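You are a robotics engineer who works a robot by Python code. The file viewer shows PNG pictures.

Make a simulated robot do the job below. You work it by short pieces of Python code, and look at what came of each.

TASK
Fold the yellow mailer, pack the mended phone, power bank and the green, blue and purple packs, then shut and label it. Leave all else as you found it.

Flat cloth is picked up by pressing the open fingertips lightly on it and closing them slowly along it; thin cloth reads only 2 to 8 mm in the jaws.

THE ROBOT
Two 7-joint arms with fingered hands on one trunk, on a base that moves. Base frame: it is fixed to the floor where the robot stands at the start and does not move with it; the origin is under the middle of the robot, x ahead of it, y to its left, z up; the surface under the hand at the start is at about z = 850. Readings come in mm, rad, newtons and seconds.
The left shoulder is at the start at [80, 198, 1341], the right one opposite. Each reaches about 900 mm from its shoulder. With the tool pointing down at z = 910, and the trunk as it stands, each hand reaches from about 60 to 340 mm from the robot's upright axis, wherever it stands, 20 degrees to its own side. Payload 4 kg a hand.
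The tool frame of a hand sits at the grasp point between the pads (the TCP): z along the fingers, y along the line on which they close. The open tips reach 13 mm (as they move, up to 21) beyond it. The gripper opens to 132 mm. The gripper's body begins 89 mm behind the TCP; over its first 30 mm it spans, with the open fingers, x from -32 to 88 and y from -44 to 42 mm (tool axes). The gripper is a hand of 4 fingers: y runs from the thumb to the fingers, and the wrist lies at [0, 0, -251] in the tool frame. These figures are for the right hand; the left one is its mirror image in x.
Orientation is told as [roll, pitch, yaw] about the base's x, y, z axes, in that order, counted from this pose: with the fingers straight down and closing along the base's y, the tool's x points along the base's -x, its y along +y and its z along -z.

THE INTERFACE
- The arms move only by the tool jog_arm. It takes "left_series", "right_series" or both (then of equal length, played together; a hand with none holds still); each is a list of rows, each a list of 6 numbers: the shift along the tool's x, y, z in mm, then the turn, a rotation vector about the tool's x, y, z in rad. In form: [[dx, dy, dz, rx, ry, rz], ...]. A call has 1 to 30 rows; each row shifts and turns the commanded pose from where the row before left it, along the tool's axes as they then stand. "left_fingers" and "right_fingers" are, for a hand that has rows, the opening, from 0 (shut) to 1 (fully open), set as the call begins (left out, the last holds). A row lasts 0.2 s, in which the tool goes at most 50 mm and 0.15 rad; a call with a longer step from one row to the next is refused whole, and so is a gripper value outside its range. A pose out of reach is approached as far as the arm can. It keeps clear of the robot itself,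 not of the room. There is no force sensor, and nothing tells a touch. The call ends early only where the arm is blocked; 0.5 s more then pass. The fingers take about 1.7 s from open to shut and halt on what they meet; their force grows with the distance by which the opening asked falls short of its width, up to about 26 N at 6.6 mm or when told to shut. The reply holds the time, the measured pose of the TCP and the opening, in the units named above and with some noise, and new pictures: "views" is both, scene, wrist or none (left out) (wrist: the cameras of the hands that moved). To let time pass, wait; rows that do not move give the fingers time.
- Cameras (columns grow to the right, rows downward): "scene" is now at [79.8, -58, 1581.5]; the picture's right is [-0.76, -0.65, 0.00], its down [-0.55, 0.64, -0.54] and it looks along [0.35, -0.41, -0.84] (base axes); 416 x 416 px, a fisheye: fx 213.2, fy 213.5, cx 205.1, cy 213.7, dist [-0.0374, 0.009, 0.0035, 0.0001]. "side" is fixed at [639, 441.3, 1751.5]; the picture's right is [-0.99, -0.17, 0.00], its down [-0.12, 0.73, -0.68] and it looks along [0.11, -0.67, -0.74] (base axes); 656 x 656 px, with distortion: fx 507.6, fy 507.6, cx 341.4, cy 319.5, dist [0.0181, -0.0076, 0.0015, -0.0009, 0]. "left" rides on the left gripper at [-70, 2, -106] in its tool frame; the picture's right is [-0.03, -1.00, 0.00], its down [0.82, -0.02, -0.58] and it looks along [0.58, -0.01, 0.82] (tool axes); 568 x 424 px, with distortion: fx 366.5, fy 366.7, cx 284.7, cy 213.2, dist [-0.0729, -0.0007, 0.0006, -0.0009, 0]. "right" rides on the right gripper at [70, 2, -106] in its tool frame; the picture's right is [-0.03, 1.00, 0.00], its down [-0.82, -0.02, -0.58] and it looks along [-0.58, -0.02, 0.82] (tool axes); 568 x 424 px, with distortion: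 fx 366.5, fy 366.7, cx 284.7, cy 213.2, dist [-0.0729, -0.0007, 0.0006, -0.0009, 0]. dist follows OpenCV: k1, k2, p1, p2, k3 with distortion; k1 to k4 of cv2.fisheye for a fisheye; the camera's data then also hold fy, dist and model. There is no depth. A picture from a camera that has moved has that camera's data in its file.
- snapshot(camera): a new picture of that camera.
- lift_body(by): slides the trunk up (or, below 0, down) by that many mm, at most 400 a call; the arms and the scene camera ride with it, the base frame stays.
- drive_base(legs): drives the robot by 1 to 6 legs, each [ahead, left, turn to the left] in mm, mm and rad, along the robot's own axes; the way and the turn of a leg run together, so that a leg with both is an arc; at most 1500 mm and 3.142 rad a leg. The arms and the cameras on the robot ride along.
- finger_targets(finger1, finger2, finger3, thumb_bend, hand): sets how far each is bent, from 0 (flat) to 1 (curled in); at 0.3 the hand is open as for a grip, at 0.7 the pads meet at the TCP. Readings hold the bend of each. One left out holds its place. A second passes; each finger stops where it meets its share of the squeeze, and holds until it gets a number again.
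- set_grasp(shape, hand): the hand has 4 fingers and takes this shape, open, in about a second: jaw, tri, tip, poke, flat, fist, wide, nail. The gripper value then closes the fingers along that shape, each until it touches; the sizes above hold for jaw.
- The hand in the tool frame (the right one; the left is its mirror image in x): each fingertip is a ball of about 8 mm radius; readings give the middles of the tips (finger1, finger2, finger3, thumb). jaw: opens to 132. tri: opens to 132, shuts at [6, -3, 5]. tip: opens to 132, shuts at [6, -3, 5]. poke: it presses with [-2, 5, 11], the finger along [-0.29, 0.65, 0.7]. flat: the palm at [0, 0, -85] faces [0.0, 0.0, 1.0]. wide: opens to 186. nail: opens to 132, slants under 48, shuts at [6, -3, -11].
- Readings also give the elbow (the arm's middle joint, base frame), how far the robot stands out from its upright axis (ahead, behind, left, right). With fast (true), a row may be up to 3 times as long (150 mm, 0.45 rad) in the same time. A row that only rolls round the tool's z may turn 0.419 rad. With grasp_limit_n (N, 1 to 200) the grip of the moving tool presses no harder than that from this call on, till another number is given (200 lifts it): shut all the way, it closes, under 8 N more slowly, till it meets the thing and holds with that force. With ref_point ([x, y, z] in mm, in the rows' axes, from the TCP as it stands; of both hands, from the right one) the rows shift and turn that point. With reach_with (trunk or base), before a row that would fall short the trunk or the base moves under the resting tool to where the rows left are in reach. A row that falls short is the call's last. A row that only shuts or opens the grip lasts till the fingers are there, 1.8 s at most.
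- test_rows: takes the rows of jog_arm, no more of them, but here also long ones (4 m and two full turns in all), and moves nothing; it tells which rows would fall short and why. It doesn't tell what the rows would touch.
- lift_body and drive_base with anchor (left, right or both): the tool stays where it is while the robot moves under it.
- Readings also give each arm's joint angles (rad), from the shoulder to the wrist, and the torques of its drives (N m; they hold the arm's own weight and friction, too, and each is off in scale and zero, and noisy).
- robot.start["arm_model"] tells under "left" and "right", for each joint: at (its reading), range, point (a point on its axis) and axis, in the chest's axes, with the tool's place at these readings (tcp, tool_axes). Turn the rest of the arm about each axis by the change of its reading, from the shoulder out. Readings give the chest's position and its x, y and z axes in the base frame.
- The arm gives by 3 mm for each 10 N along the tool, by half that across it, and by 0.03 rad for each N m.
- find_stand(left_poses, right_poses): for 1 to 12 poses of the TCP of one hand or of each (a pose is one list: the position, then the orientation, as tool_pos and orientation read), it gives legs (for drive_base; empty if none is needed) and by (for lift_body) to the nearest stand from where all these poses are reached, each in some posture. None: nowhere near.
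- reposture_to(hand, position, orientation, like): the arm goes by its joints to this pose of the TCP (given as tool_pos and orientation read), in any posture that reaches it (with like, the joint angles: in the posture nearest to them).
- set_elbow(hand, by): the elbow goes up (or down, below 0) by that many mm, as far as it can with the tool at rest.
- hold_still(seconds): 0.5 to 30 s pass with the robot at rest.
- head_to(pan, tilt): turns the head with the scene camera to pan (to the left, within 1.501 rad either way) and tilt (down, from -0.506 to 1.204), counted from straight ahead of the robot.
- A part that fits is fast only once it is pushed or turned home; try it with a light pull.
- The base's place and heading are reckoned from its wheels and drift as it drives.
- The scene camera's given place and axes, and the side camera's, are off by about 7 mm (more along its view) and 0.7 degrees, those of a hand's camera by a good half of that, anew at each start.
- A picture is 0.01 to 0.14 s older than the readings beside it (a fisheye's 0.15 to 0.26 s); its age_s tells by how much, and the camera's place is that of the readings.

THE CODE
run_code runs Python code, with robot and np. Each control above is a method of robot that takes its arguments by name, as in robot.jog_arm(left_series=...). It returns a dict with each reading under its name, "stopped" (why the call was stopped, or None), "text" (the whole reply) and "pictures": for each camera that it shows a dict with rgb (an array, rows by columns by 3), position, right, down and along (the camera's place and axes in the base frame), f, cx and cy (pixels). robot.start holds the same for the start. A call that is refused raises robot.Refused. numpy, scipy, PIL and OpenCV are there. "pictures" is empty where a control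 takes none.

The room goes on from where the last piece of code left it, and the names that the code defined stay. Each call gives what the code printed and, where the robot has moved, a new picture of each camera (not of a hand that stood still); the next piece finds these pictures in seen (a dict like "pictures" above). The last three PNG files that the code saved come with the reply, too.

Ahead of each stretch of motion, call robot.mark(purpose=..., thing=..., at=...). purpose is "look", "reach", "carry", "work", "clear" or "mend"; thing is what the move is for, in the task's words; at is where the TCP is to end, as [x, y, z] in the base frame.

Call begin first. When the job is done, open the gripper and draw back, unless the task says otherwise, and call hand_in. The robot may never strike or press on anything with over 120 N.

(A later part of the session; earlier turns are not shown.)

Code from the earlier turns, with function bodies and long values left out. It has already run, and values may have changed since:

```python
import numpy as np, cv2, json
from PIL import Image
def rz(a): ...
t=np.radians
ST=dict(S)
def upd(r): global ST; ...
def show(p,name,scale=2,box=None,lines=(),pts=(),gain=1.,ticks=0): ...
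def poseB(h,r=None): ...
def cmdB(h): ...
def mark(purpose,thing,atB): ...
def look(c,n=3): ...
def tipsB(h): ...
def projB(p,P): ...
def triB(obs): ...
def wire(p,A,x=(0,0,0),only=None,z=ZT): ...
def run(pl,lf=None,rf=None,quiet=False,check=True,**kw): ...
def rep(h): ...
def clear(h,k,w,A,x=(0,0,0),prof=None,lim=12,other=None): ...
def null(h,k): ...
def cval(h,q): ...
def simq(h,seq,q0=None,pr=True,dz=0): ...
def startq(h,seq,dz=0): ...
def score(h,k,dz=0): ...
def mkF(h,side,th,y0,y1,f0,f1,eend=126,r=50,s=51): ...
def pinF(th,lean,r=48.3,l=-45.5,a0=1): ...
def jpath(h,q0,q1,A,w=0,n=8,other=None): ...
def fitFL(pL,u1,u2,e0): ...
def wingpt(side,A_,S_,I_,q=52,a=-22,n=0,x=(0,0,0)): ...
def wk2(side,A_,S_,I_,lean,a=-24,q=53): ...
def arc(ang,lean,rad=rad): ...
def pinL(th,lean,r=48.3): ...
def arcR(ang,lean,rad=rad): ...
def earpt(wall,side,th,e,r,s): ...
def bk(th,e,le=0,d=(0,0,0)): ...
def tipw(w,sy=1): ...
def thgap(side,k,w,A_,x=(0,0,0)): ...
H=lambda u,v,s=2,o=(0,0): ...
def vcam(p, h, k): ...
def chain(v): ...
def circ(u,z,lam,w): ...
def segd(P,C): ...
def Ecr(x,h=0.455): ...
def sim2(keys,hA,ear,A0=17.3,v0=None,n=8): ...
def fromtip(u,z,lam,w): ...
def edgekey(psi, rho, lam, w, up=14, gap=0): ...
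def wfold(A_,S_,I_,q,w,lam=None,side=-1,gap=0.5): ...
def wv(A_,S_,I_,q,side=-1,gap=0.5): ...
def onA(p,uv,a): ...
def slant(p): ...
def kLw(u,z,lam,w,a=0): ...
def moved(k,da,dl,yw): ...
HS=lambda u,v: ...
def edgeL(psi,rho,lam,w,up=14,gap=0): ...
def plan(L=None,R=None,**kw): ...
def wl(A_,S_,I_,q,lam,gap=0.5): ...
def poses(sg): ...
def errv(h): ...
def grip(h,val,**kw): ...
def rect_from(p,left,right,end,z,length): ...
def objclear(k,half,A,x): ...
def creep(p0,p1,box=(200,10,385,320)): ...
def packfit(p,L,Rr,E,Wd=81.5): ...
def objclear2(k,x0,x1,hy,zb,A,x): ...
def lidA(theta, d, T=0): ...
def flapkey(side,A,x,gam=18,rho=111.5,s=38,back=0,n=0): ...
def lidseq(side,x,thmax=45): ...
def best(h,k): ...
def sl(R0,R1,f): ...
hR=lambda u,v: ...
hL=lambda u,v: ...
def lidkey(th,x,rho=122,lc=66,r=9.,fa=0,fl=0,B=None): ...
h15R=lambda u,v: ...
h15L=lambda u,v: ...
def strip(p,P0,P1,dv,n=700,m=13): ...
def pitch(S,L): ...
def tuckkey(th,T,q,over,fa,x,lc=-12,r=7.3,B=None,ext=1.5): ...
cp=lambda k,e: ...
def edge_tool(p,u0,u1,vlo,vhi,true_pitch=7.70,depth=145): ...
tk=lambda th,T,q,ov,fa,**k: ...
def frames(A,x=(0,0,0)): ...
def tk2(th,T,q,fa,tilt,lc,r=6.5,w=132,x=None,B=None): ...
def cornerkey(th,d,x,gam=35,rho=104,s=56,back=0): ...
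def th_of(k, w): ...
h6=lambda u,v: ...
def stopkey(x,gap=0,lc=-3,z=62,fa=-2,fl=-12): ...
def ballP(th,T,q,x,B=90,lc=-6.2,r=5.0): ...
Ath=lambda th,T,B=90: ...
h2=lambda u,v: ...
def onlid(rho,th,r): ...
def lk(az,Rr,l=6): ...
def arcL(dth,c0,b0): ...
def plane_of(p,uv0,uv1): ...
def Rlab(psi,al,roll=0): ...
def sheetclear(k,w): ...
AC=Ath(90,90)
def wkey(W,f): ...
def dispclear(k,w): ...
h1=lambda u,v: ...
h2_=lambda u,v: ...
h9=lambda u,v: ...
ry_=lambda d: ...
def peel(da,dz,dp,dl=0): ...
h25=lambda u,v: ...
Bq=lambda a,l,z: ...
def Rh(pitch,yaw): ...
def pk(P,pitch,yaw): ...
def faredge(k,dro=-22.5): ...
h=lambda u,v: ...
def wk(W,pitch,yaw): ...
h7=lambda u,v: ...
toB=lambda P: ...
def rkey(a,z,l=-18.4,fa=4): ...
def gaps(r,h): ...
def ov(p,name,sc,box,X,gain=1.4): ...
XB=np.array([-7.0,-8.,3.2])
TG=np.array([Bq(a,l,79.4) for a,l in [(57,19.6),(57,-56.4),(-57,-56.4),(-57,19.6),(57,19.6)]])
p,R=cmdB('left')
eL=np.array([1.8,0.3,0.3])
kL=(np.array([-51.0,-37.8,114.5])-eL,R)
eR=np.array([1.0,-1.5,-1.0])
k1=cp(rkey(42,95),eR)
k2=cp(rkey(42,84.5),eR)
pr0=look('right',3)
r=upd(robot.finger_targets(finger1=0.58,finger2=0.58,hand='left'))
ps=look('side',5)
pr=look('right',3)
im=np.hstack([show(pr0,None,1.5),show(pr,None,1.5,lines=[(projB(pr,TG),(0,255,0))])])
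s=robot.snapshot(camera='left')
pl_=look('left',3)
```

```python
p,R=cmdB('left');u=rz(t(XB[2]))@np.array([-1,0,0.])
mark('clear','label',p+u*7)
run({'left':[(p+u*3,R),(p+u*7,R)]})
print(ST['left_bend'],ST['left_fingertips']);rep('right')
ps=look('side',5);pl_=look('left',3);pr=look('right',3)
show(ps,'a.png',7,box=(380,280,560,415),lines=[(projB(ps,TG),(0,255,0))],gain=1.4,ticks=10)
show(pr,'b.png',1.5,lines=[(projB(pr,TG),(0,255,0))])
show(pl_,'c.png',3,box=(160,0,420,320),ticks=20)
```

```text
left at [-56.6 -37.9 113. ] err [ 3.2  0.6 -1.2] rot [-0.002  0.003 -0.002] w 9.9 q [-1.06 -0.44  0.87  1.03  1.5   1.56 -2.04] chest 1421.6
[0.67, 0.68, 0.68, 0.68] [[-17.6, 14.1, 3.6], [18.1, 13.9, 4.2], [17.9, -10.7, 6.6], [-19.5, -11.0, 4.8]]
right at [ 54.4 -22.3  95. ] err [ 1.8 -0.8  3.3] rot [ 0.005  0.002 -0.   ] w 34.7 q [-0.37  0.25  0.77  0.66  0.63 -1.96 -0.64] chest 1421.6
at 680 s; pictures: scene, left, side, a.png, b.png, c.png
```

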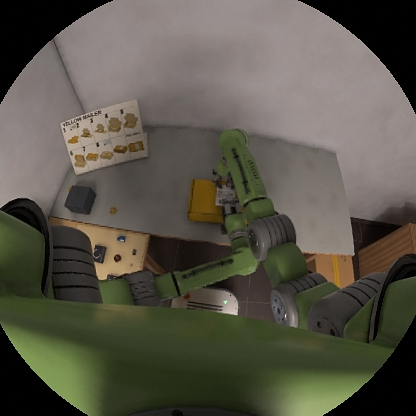

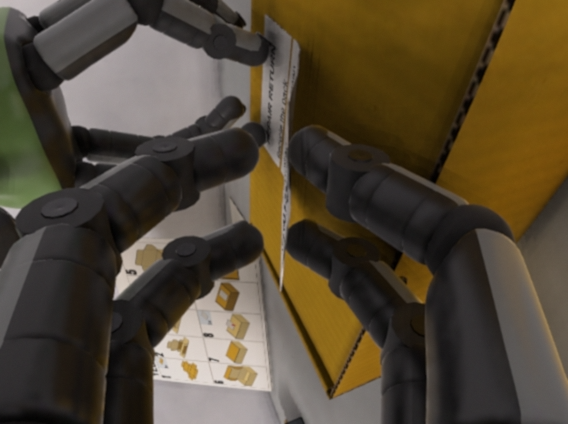

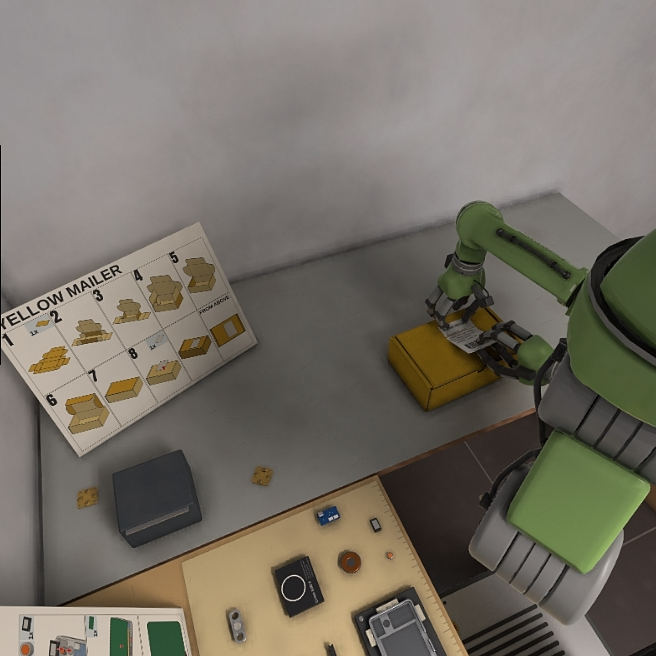

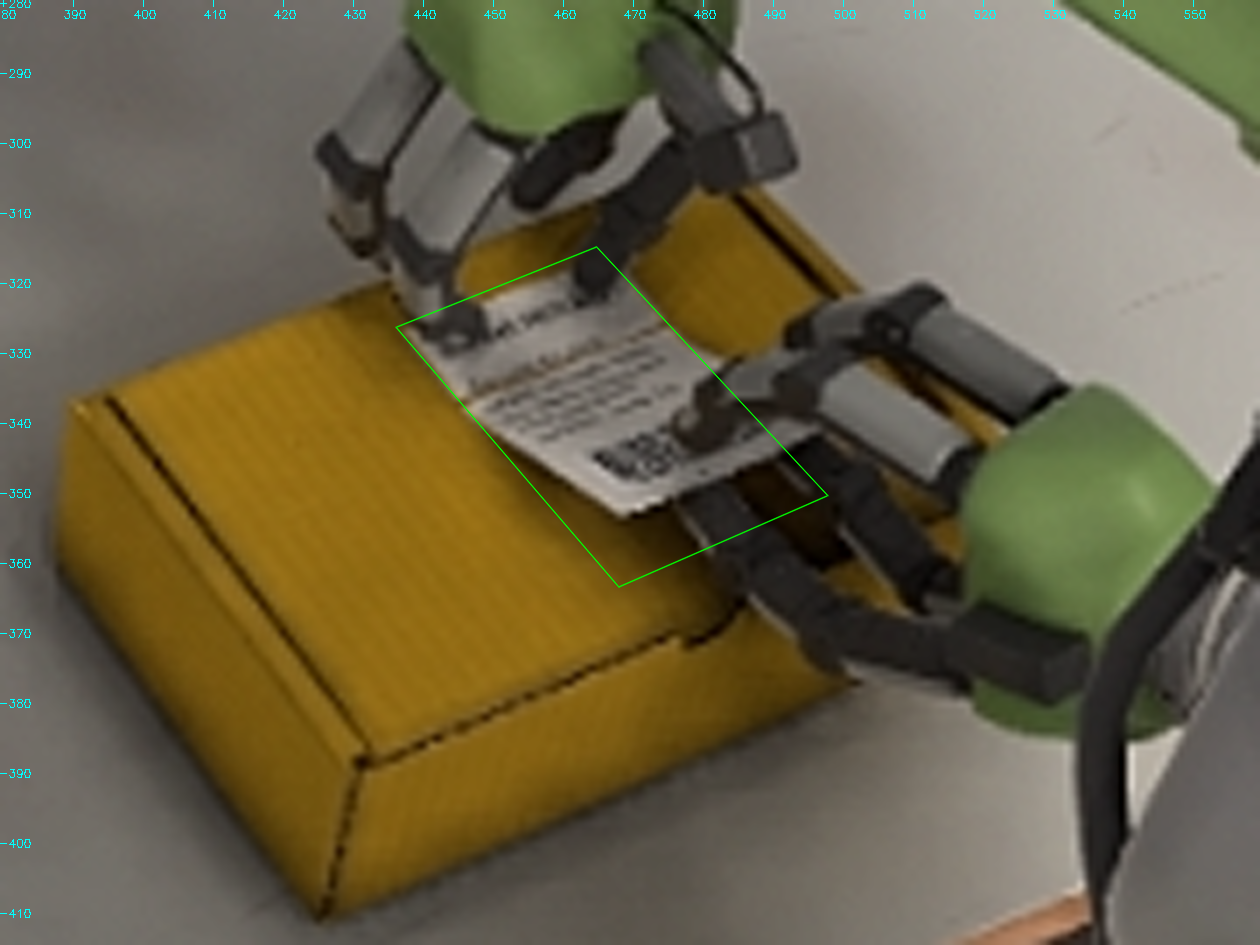

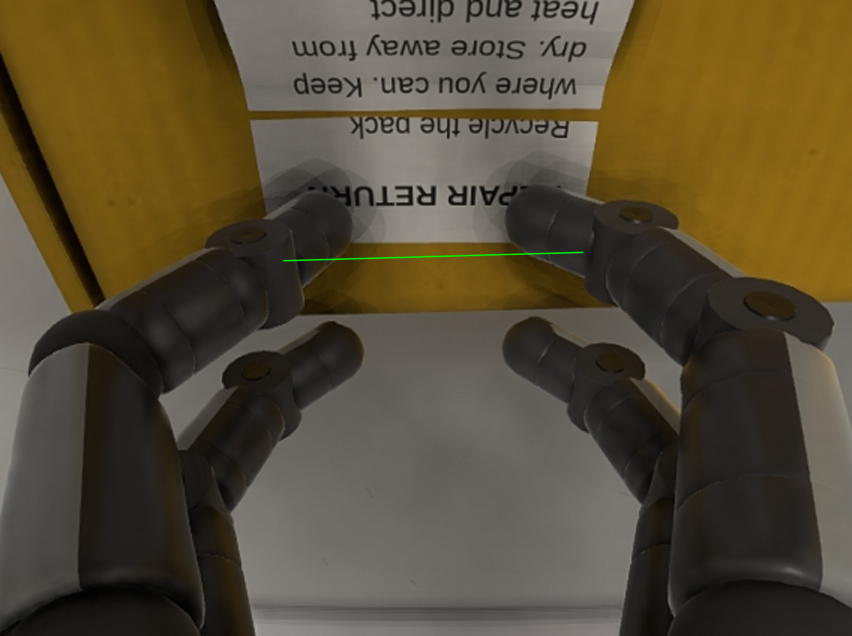

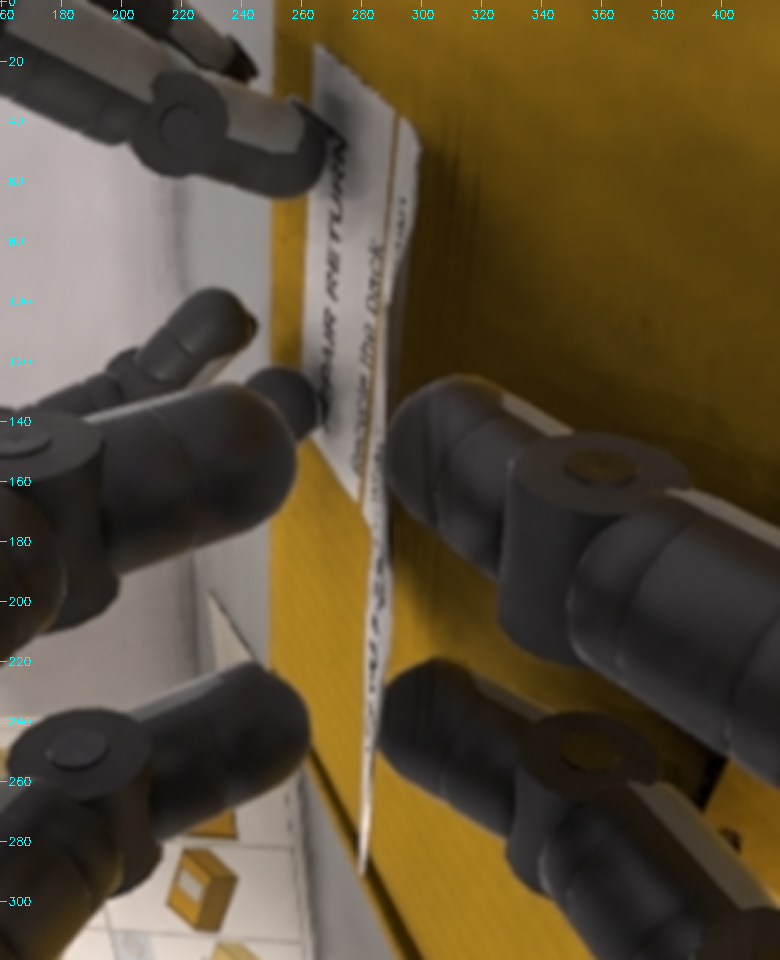

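```python
p,R=cmdB('left');y=R[:,1];z=R[:,2];print(y.round(2),z.round(2))
k=(p+y*15+z*2,R)
print(clear('left',(k[0]+np.array([2,0,-1.]),R),36,AC,XB),'|',clear('right',poseB('right'),36,AC,XB,other=((k[0]+np.array([2,0,0.]),R),36)))
mark('clear','label',k[0])
run({'left':[(p+y*7+z*1,R),(p+y*14+z*2,R),k,k]},lf=36/132,grasp_limit_n=200)
print(ST['left_bend'],ST['left_fingertips']);rep('right')
ps=look('side',5);pl_=look('left',3);pr=look('right',3)
show(ps,'a.png',7,box=(380,280,560,415),lines=[(projB(ps,TG),(0,255,0))],gain=1.4,ticks=10)
show(pr,'b.png',1.5,lines=[(projB(pr,TG),(0,255,0))])
show(pl_,'c.png',3,box=(160,0,420,320),ticks=20)
```

```text
[0.38 0.07 0.92] [ 0.89  0.23 -0.39]
Lid:th.1 9.5, F:th.1.25 11.1, T:th.1 11.1 | Lid:th.0 1.1, B:f3.0 5.0, HAND cam-f2.1 16
left at [-50.5 -37.3 127.6] err [ 1.8 -0.4  0.4] rot [-0.003  0.001 -0.006] w 39.7 q [-1.05 -0.47  0.9   1.06  1.51  1.56 -2.08] chest 1421.5
[0.59, 0.59, 0.55, 0.59] [[-18.1, 27.1, 4.6], [18.6, 26.5, 5.3], [18.6, -32.1, 4.1], [-18.4, -26.1, 4.9]]
right at [ 54.4 -22.6  95. ] err [ 1.9 -1.1  3.3] rot [ 0.004  0.002 -0.002] w 35.4 q [-0.37  0.25  0.76  0.65  0.62 -1.96 -0.64] chest 1421.5
at 682 s; pictures: scene, left, side, a.png, b.png, c.png
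```

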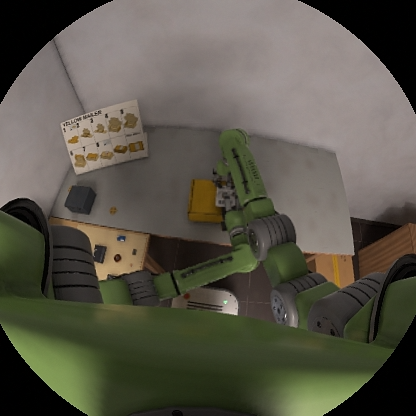

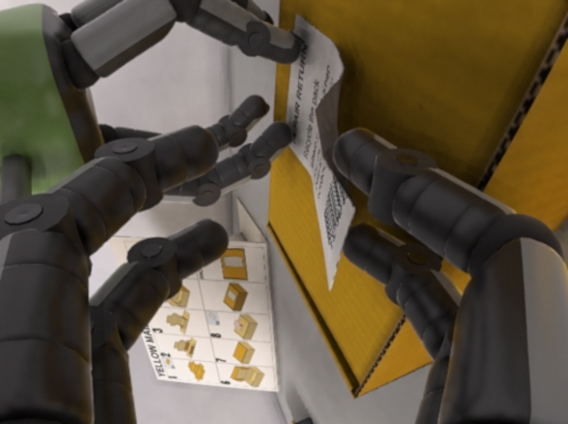

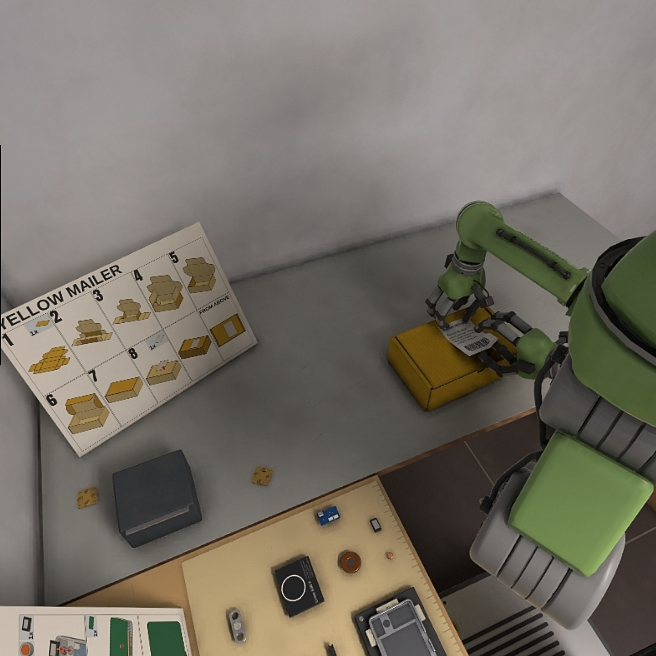

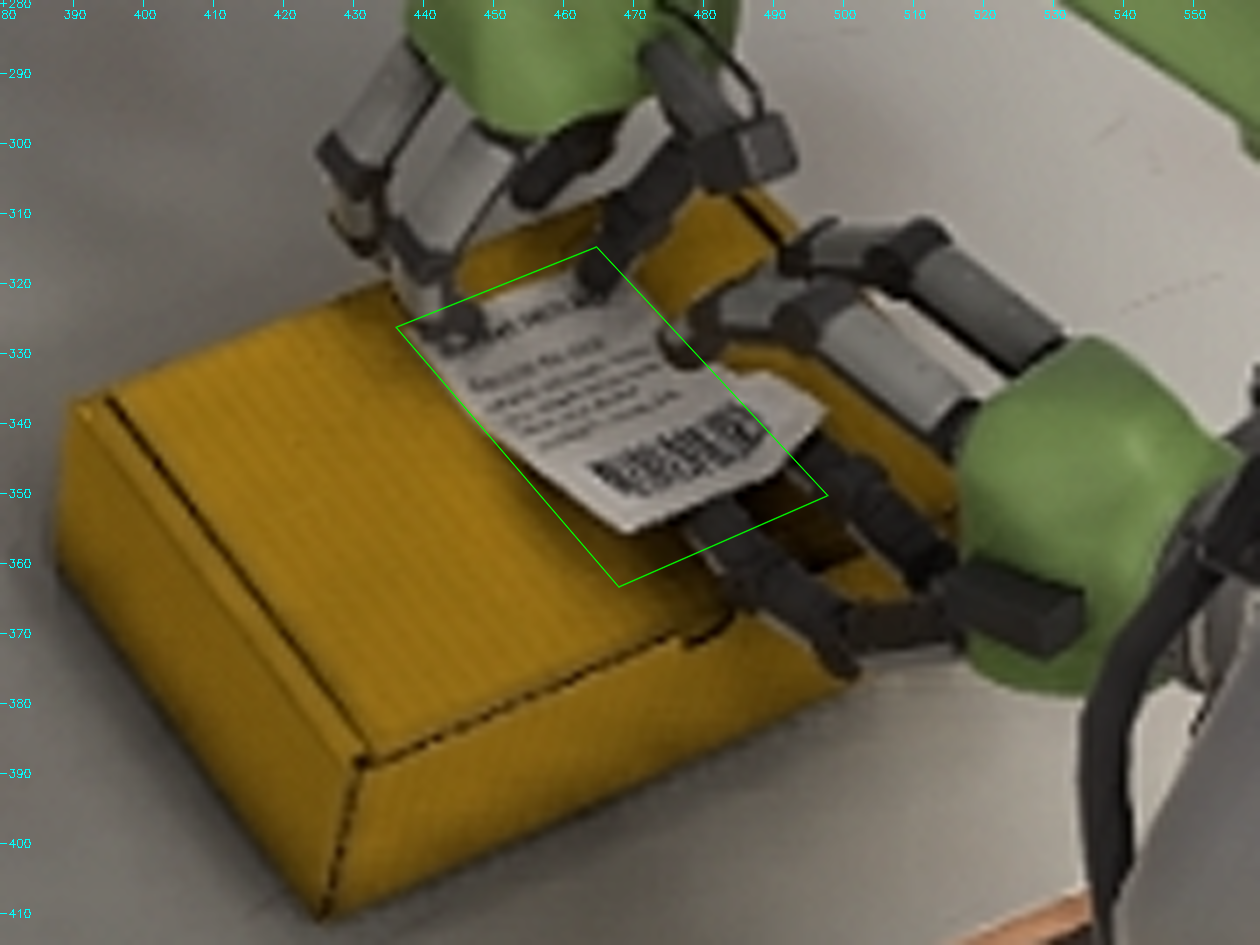

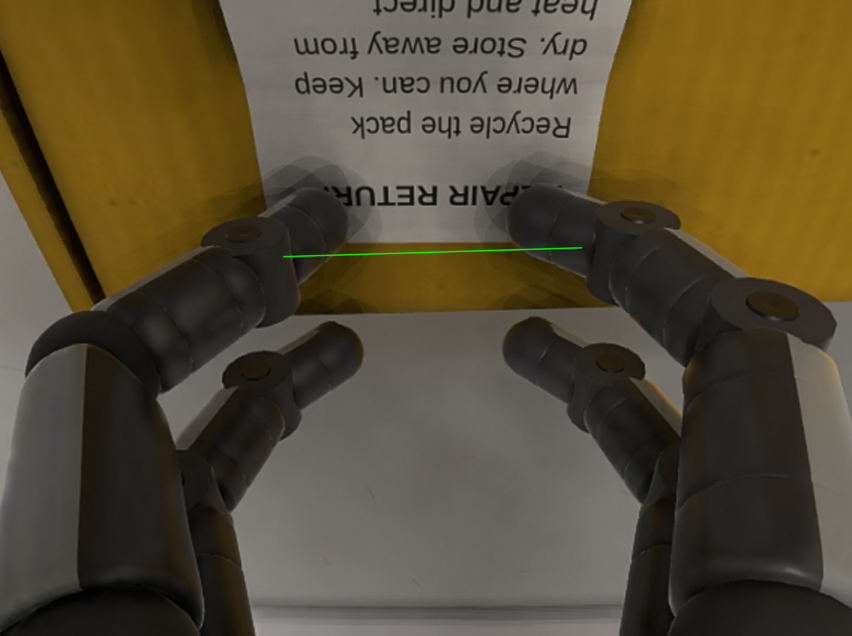

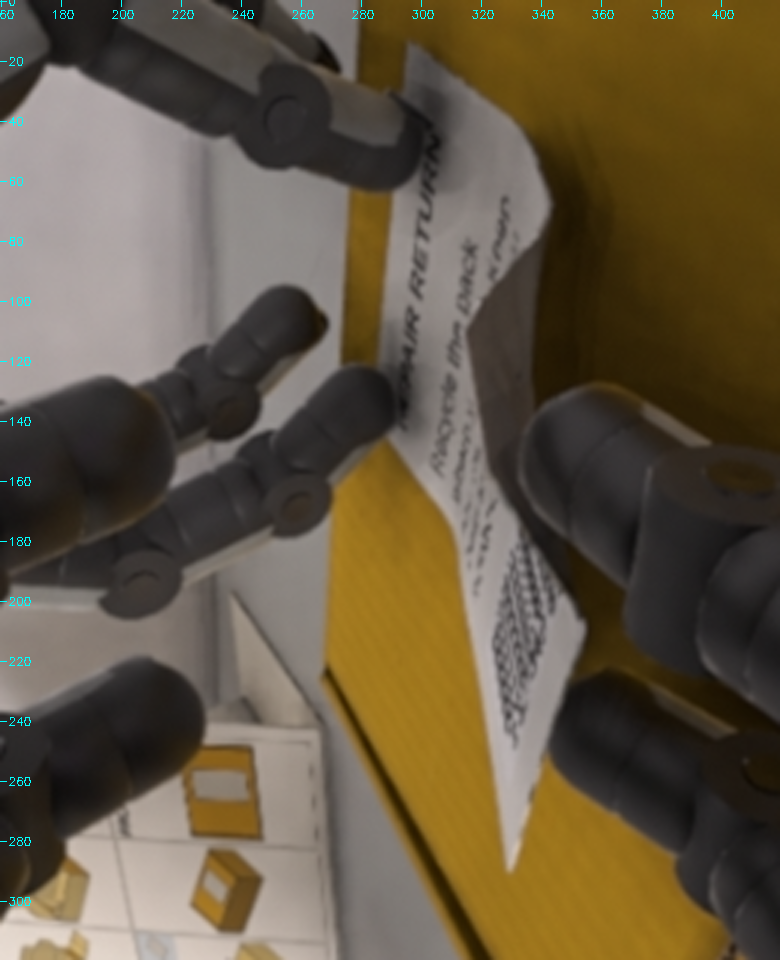

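```python
ps=look('side',10);pl_=look('left',5);pc=look('scene',8)
print([toB(x) for x in tipsB('left')])
for nm,a,b in [('NL',(468.7,355.8),(329,290)),('NR',(497.7,338),(315,110)),('NR2',(497.7,338),(355,210)),('Rb',(489,333),(315,110)),('Nm',(491,345),(355,210))]:
    X,e=triB([(ps,a),(pl_,b)]);print(nm,toB(X),np.round(e,1).tolist())
show(ps,'a.png',14,box=(435,310,515,370),gain=1.6,ticks=5)
show(pl_,'b.png',5,box=(270,10,420,310),ticks=20,gain=1.5)
show(pc,'c.png',14,box=(200,170,250,220),ticks=5,gain=1.4)
```

```text
[array([-27.2, -42.5, 150.4]), array([-33.3,  -6.3, 150.3]), array([-57.1,  -9.5,  96.8]), array([-47.5, -45.4, 101.3])]
NL [-55.   21.4 102.8] [[-0.0, -0.1], [0.3, 0.2]]
NR [-44.2 -57.8 111.4] [[0.1, -2.2], [12.7, 8.8]]
NR2 [-61.4 -43.9 117.2] [[0.8, 4.0], [-24.7, -14.8]]
Rb [-26.8 -50.5 106.1] [[-0.0, 0.0], [-0.1, -0.0]]
Nm [-57.1 -32.2 106. ] [[0.2, 1.1], [-6.1, -3.8]]
at 682 s; pictures: a.png, b.png, c.png
```

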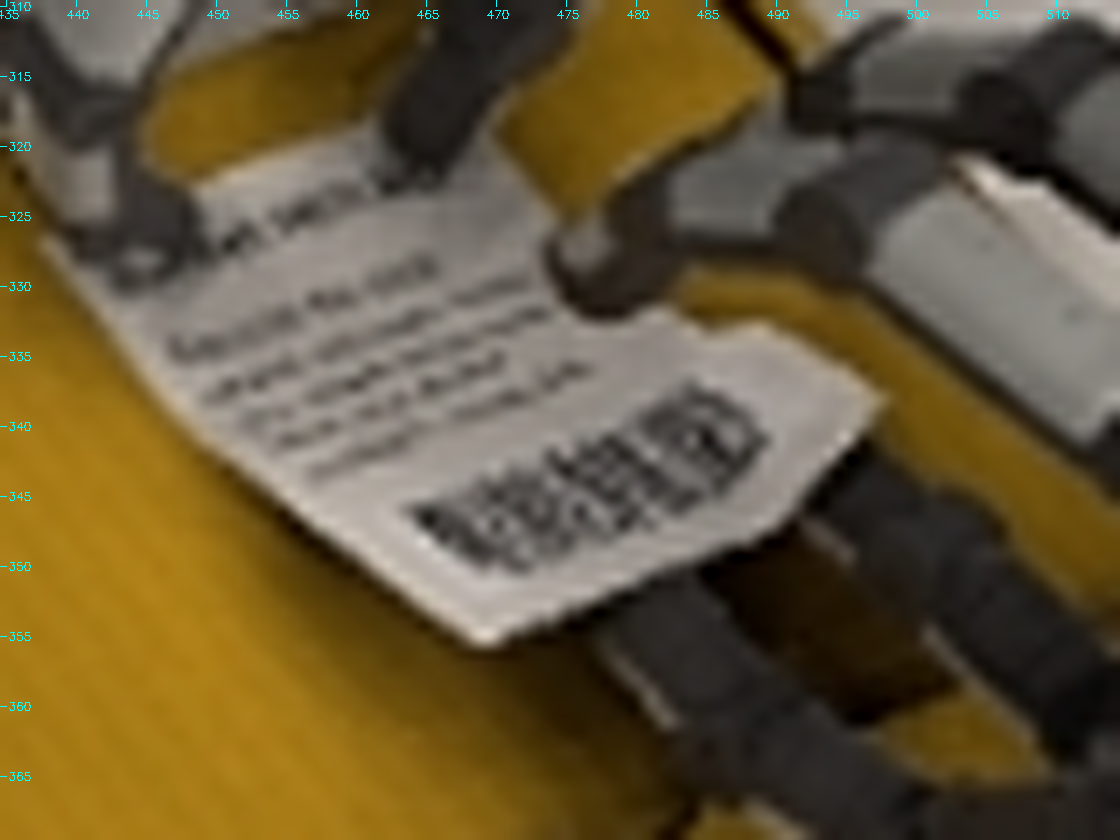

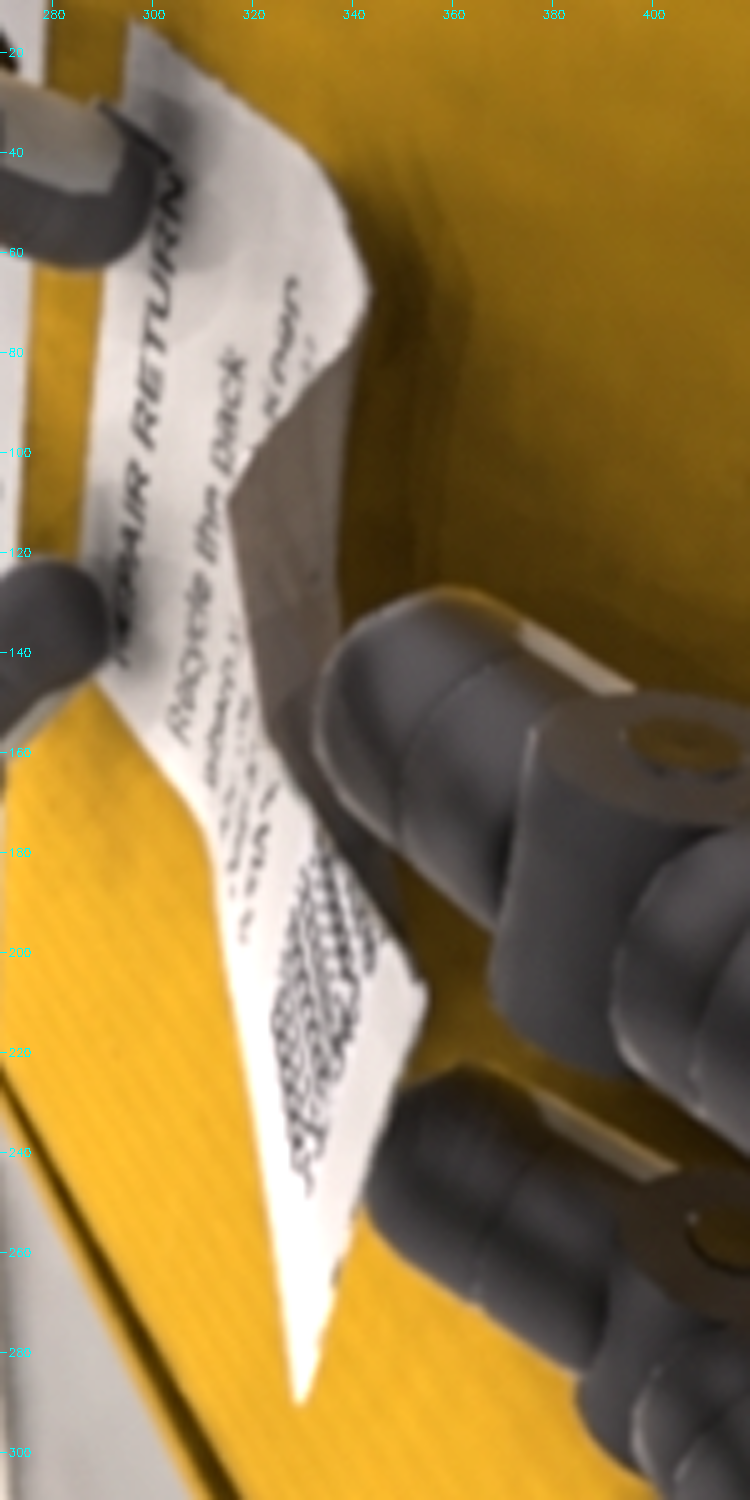

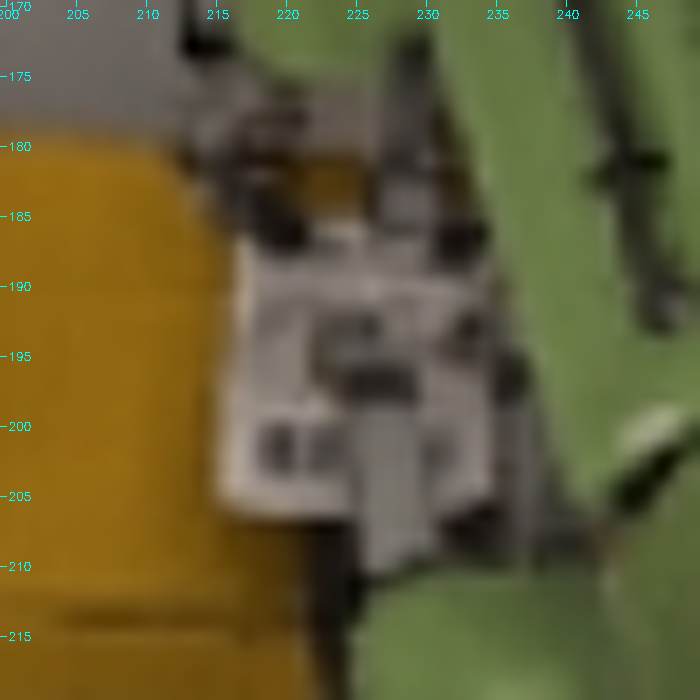

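```python
p,R=cmdB('left');u=rz(t(XB[2]))@np.array([-1,0,0.])
mark('clear','label',p+u*13)
run({'left':[(p+u*4,R),(p+u*9,R),(p+u*13,R)]})
print(ST['left_bend'],ST['left_fingertips']);rep('right');print([toB(x) for x in tipsB('left')])
ps=look('side',5);pl_=look('left',3);pr=look('right',3)
show(ps,'a.png',7,box=(380,280,560,415),lines=[(projB(ps,TG),(0,255,0))],gain=1.4,ticks=10)
show(pr,'b.png',1.5,lines=[(projB(pr,TG),(0,255,0))])
show(pl_,'c.png',3,box=(160,0,420,320),ticks=20)
```

```text
left at [-62.5 -38.3 127.5] err [ 2.7 -0.6  0.3] rot [-0.001  0.003 -0.002] w 35.9 q [-1.08 -0.48  0.91  1.07  1.49  1.6  -2.09] chest 1421.5
[0.59, 0.59, 0.59, 0.59] [[-18.3, 26.1, 4.8], [18.6, 26.5, 5.3], [18.6, -26.7, 6.1], [-18.1, -26.4, 4.3]]
right at [ 54.7 -23.1  95.2] err [ 2.2 -1.6  3.5] rot [ 0.006  0.002 -0.001] w 37.6 q [-0.37  0.25  0.76  0.65  0.62 -1.96 -0.64] chest 1421.5
[array([-39.3, -43. , 149.2]), array([-45.4,  -6.6, 150.2]), array([-65.4,  -9.1, 101. ]), array([-60.3, -45.5, 101.1])]
at 683 s; pictures: scene, left, side, a.png, b.png, c.png
```

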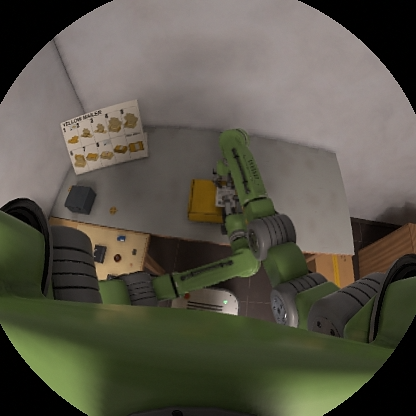

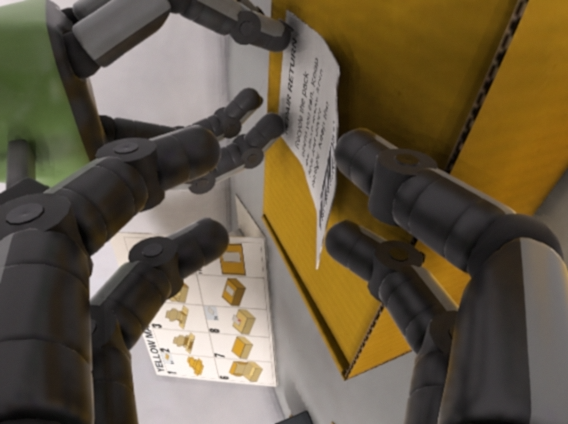

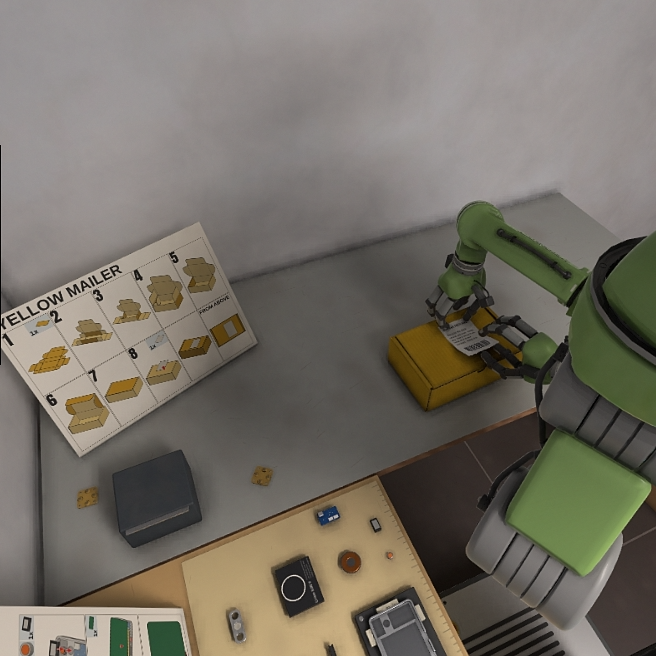

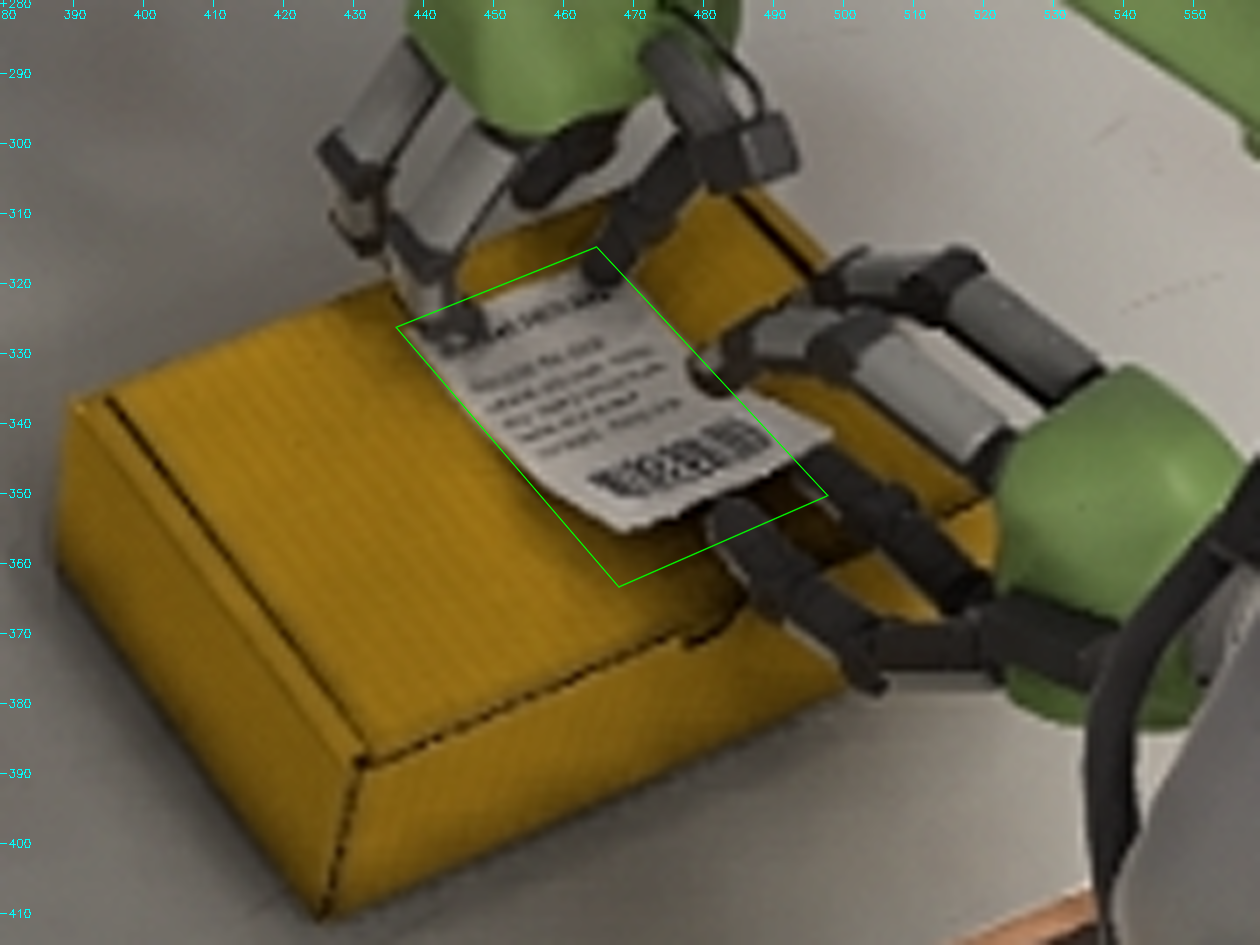

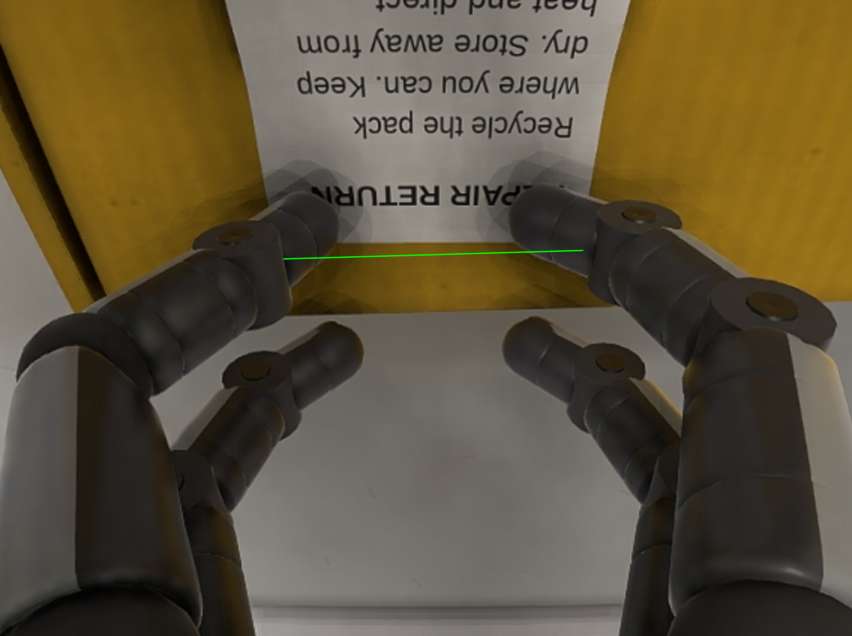

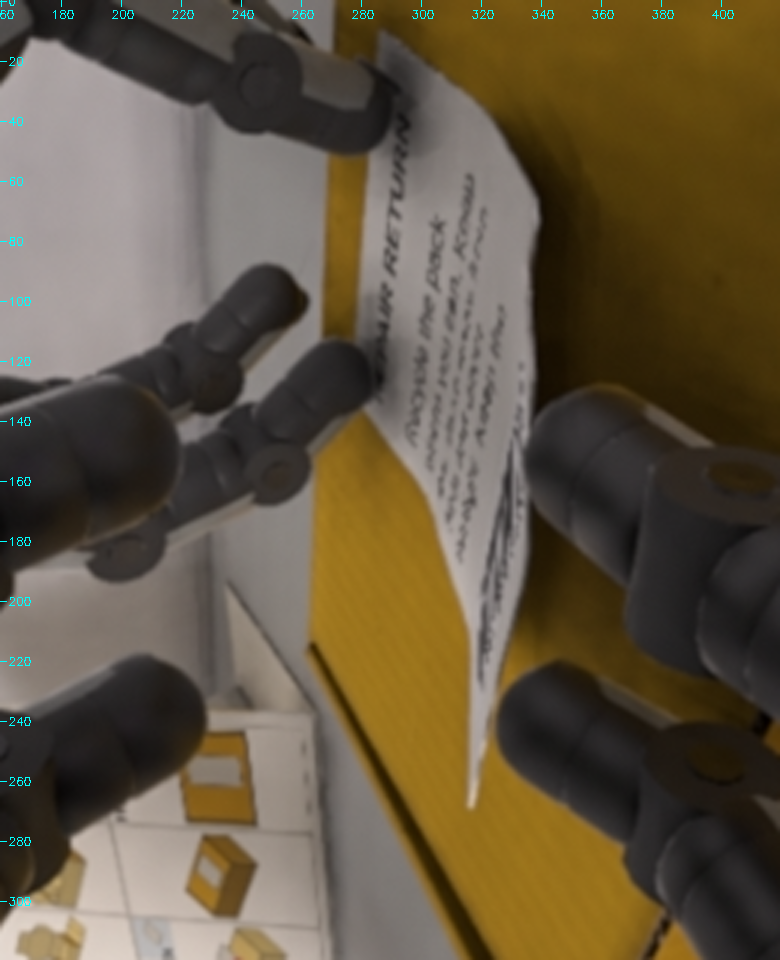

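```python
p,R=cmdB('left');u=rz(t(XB[2]))@np.array([-1,0,0.])
mark('clear','label',p+u*16)
run({'left':[(p+u*4,R),(p+u*10,R),(p+u*16,R)]})
print(ST['left_bend'],ST['left_fingertips']);rep('right');print([toB(x) for x in tipsB('left')])
ps=look('side',5);pl_=look('left',3);pr=look('right',3)
show(ps,'a.png',7,box=(380,280,560,415),lines=[(projB(ps,TG),(0,255,0))],gain=1.4,ticks=10)
show(pr,'b.png',1.5,lines=[(projB(pr,TG),(0,255,0))])
show(pl_,'c.png',3,box=(160,0,420,320),ticks=20)
```

```text
left at [-79.7 -39.3 127.4] err [ 1.5 -0.7  0.2] rot [-0.001  0.003 -0.002] w 35.9 q [-1.13 -0.51  0.92  1.08  1.47  1.65 -2.09] chest 1421.0
[0.59, 0.59, 0.59, 0.59] [[-18.3, 26.1, 4.8], [18.6, 26.5, 5.3], [18.6, -26.7, 6.1], [-18.1, -26.4, 4.3]]
right at [ 55.9 -25.3  95.1] err [ 3.4 -3.8  3.4] rot [ 0.002  0.002 -0.001] w 36.9 q [-0.37  0.25  0.76  0.65  0.62 -1.96 -0.64] chest 1421.0
[array([-56.6, -43.1, 149.1]), array([-62.6,  -6.7, 150.1]), array([-82.6,  -9.2, 100.9]), array([-77.5, -45.6, 101. ])]
at 684 s; pictures: scene, left, side, a.png, b.png, c.png
```

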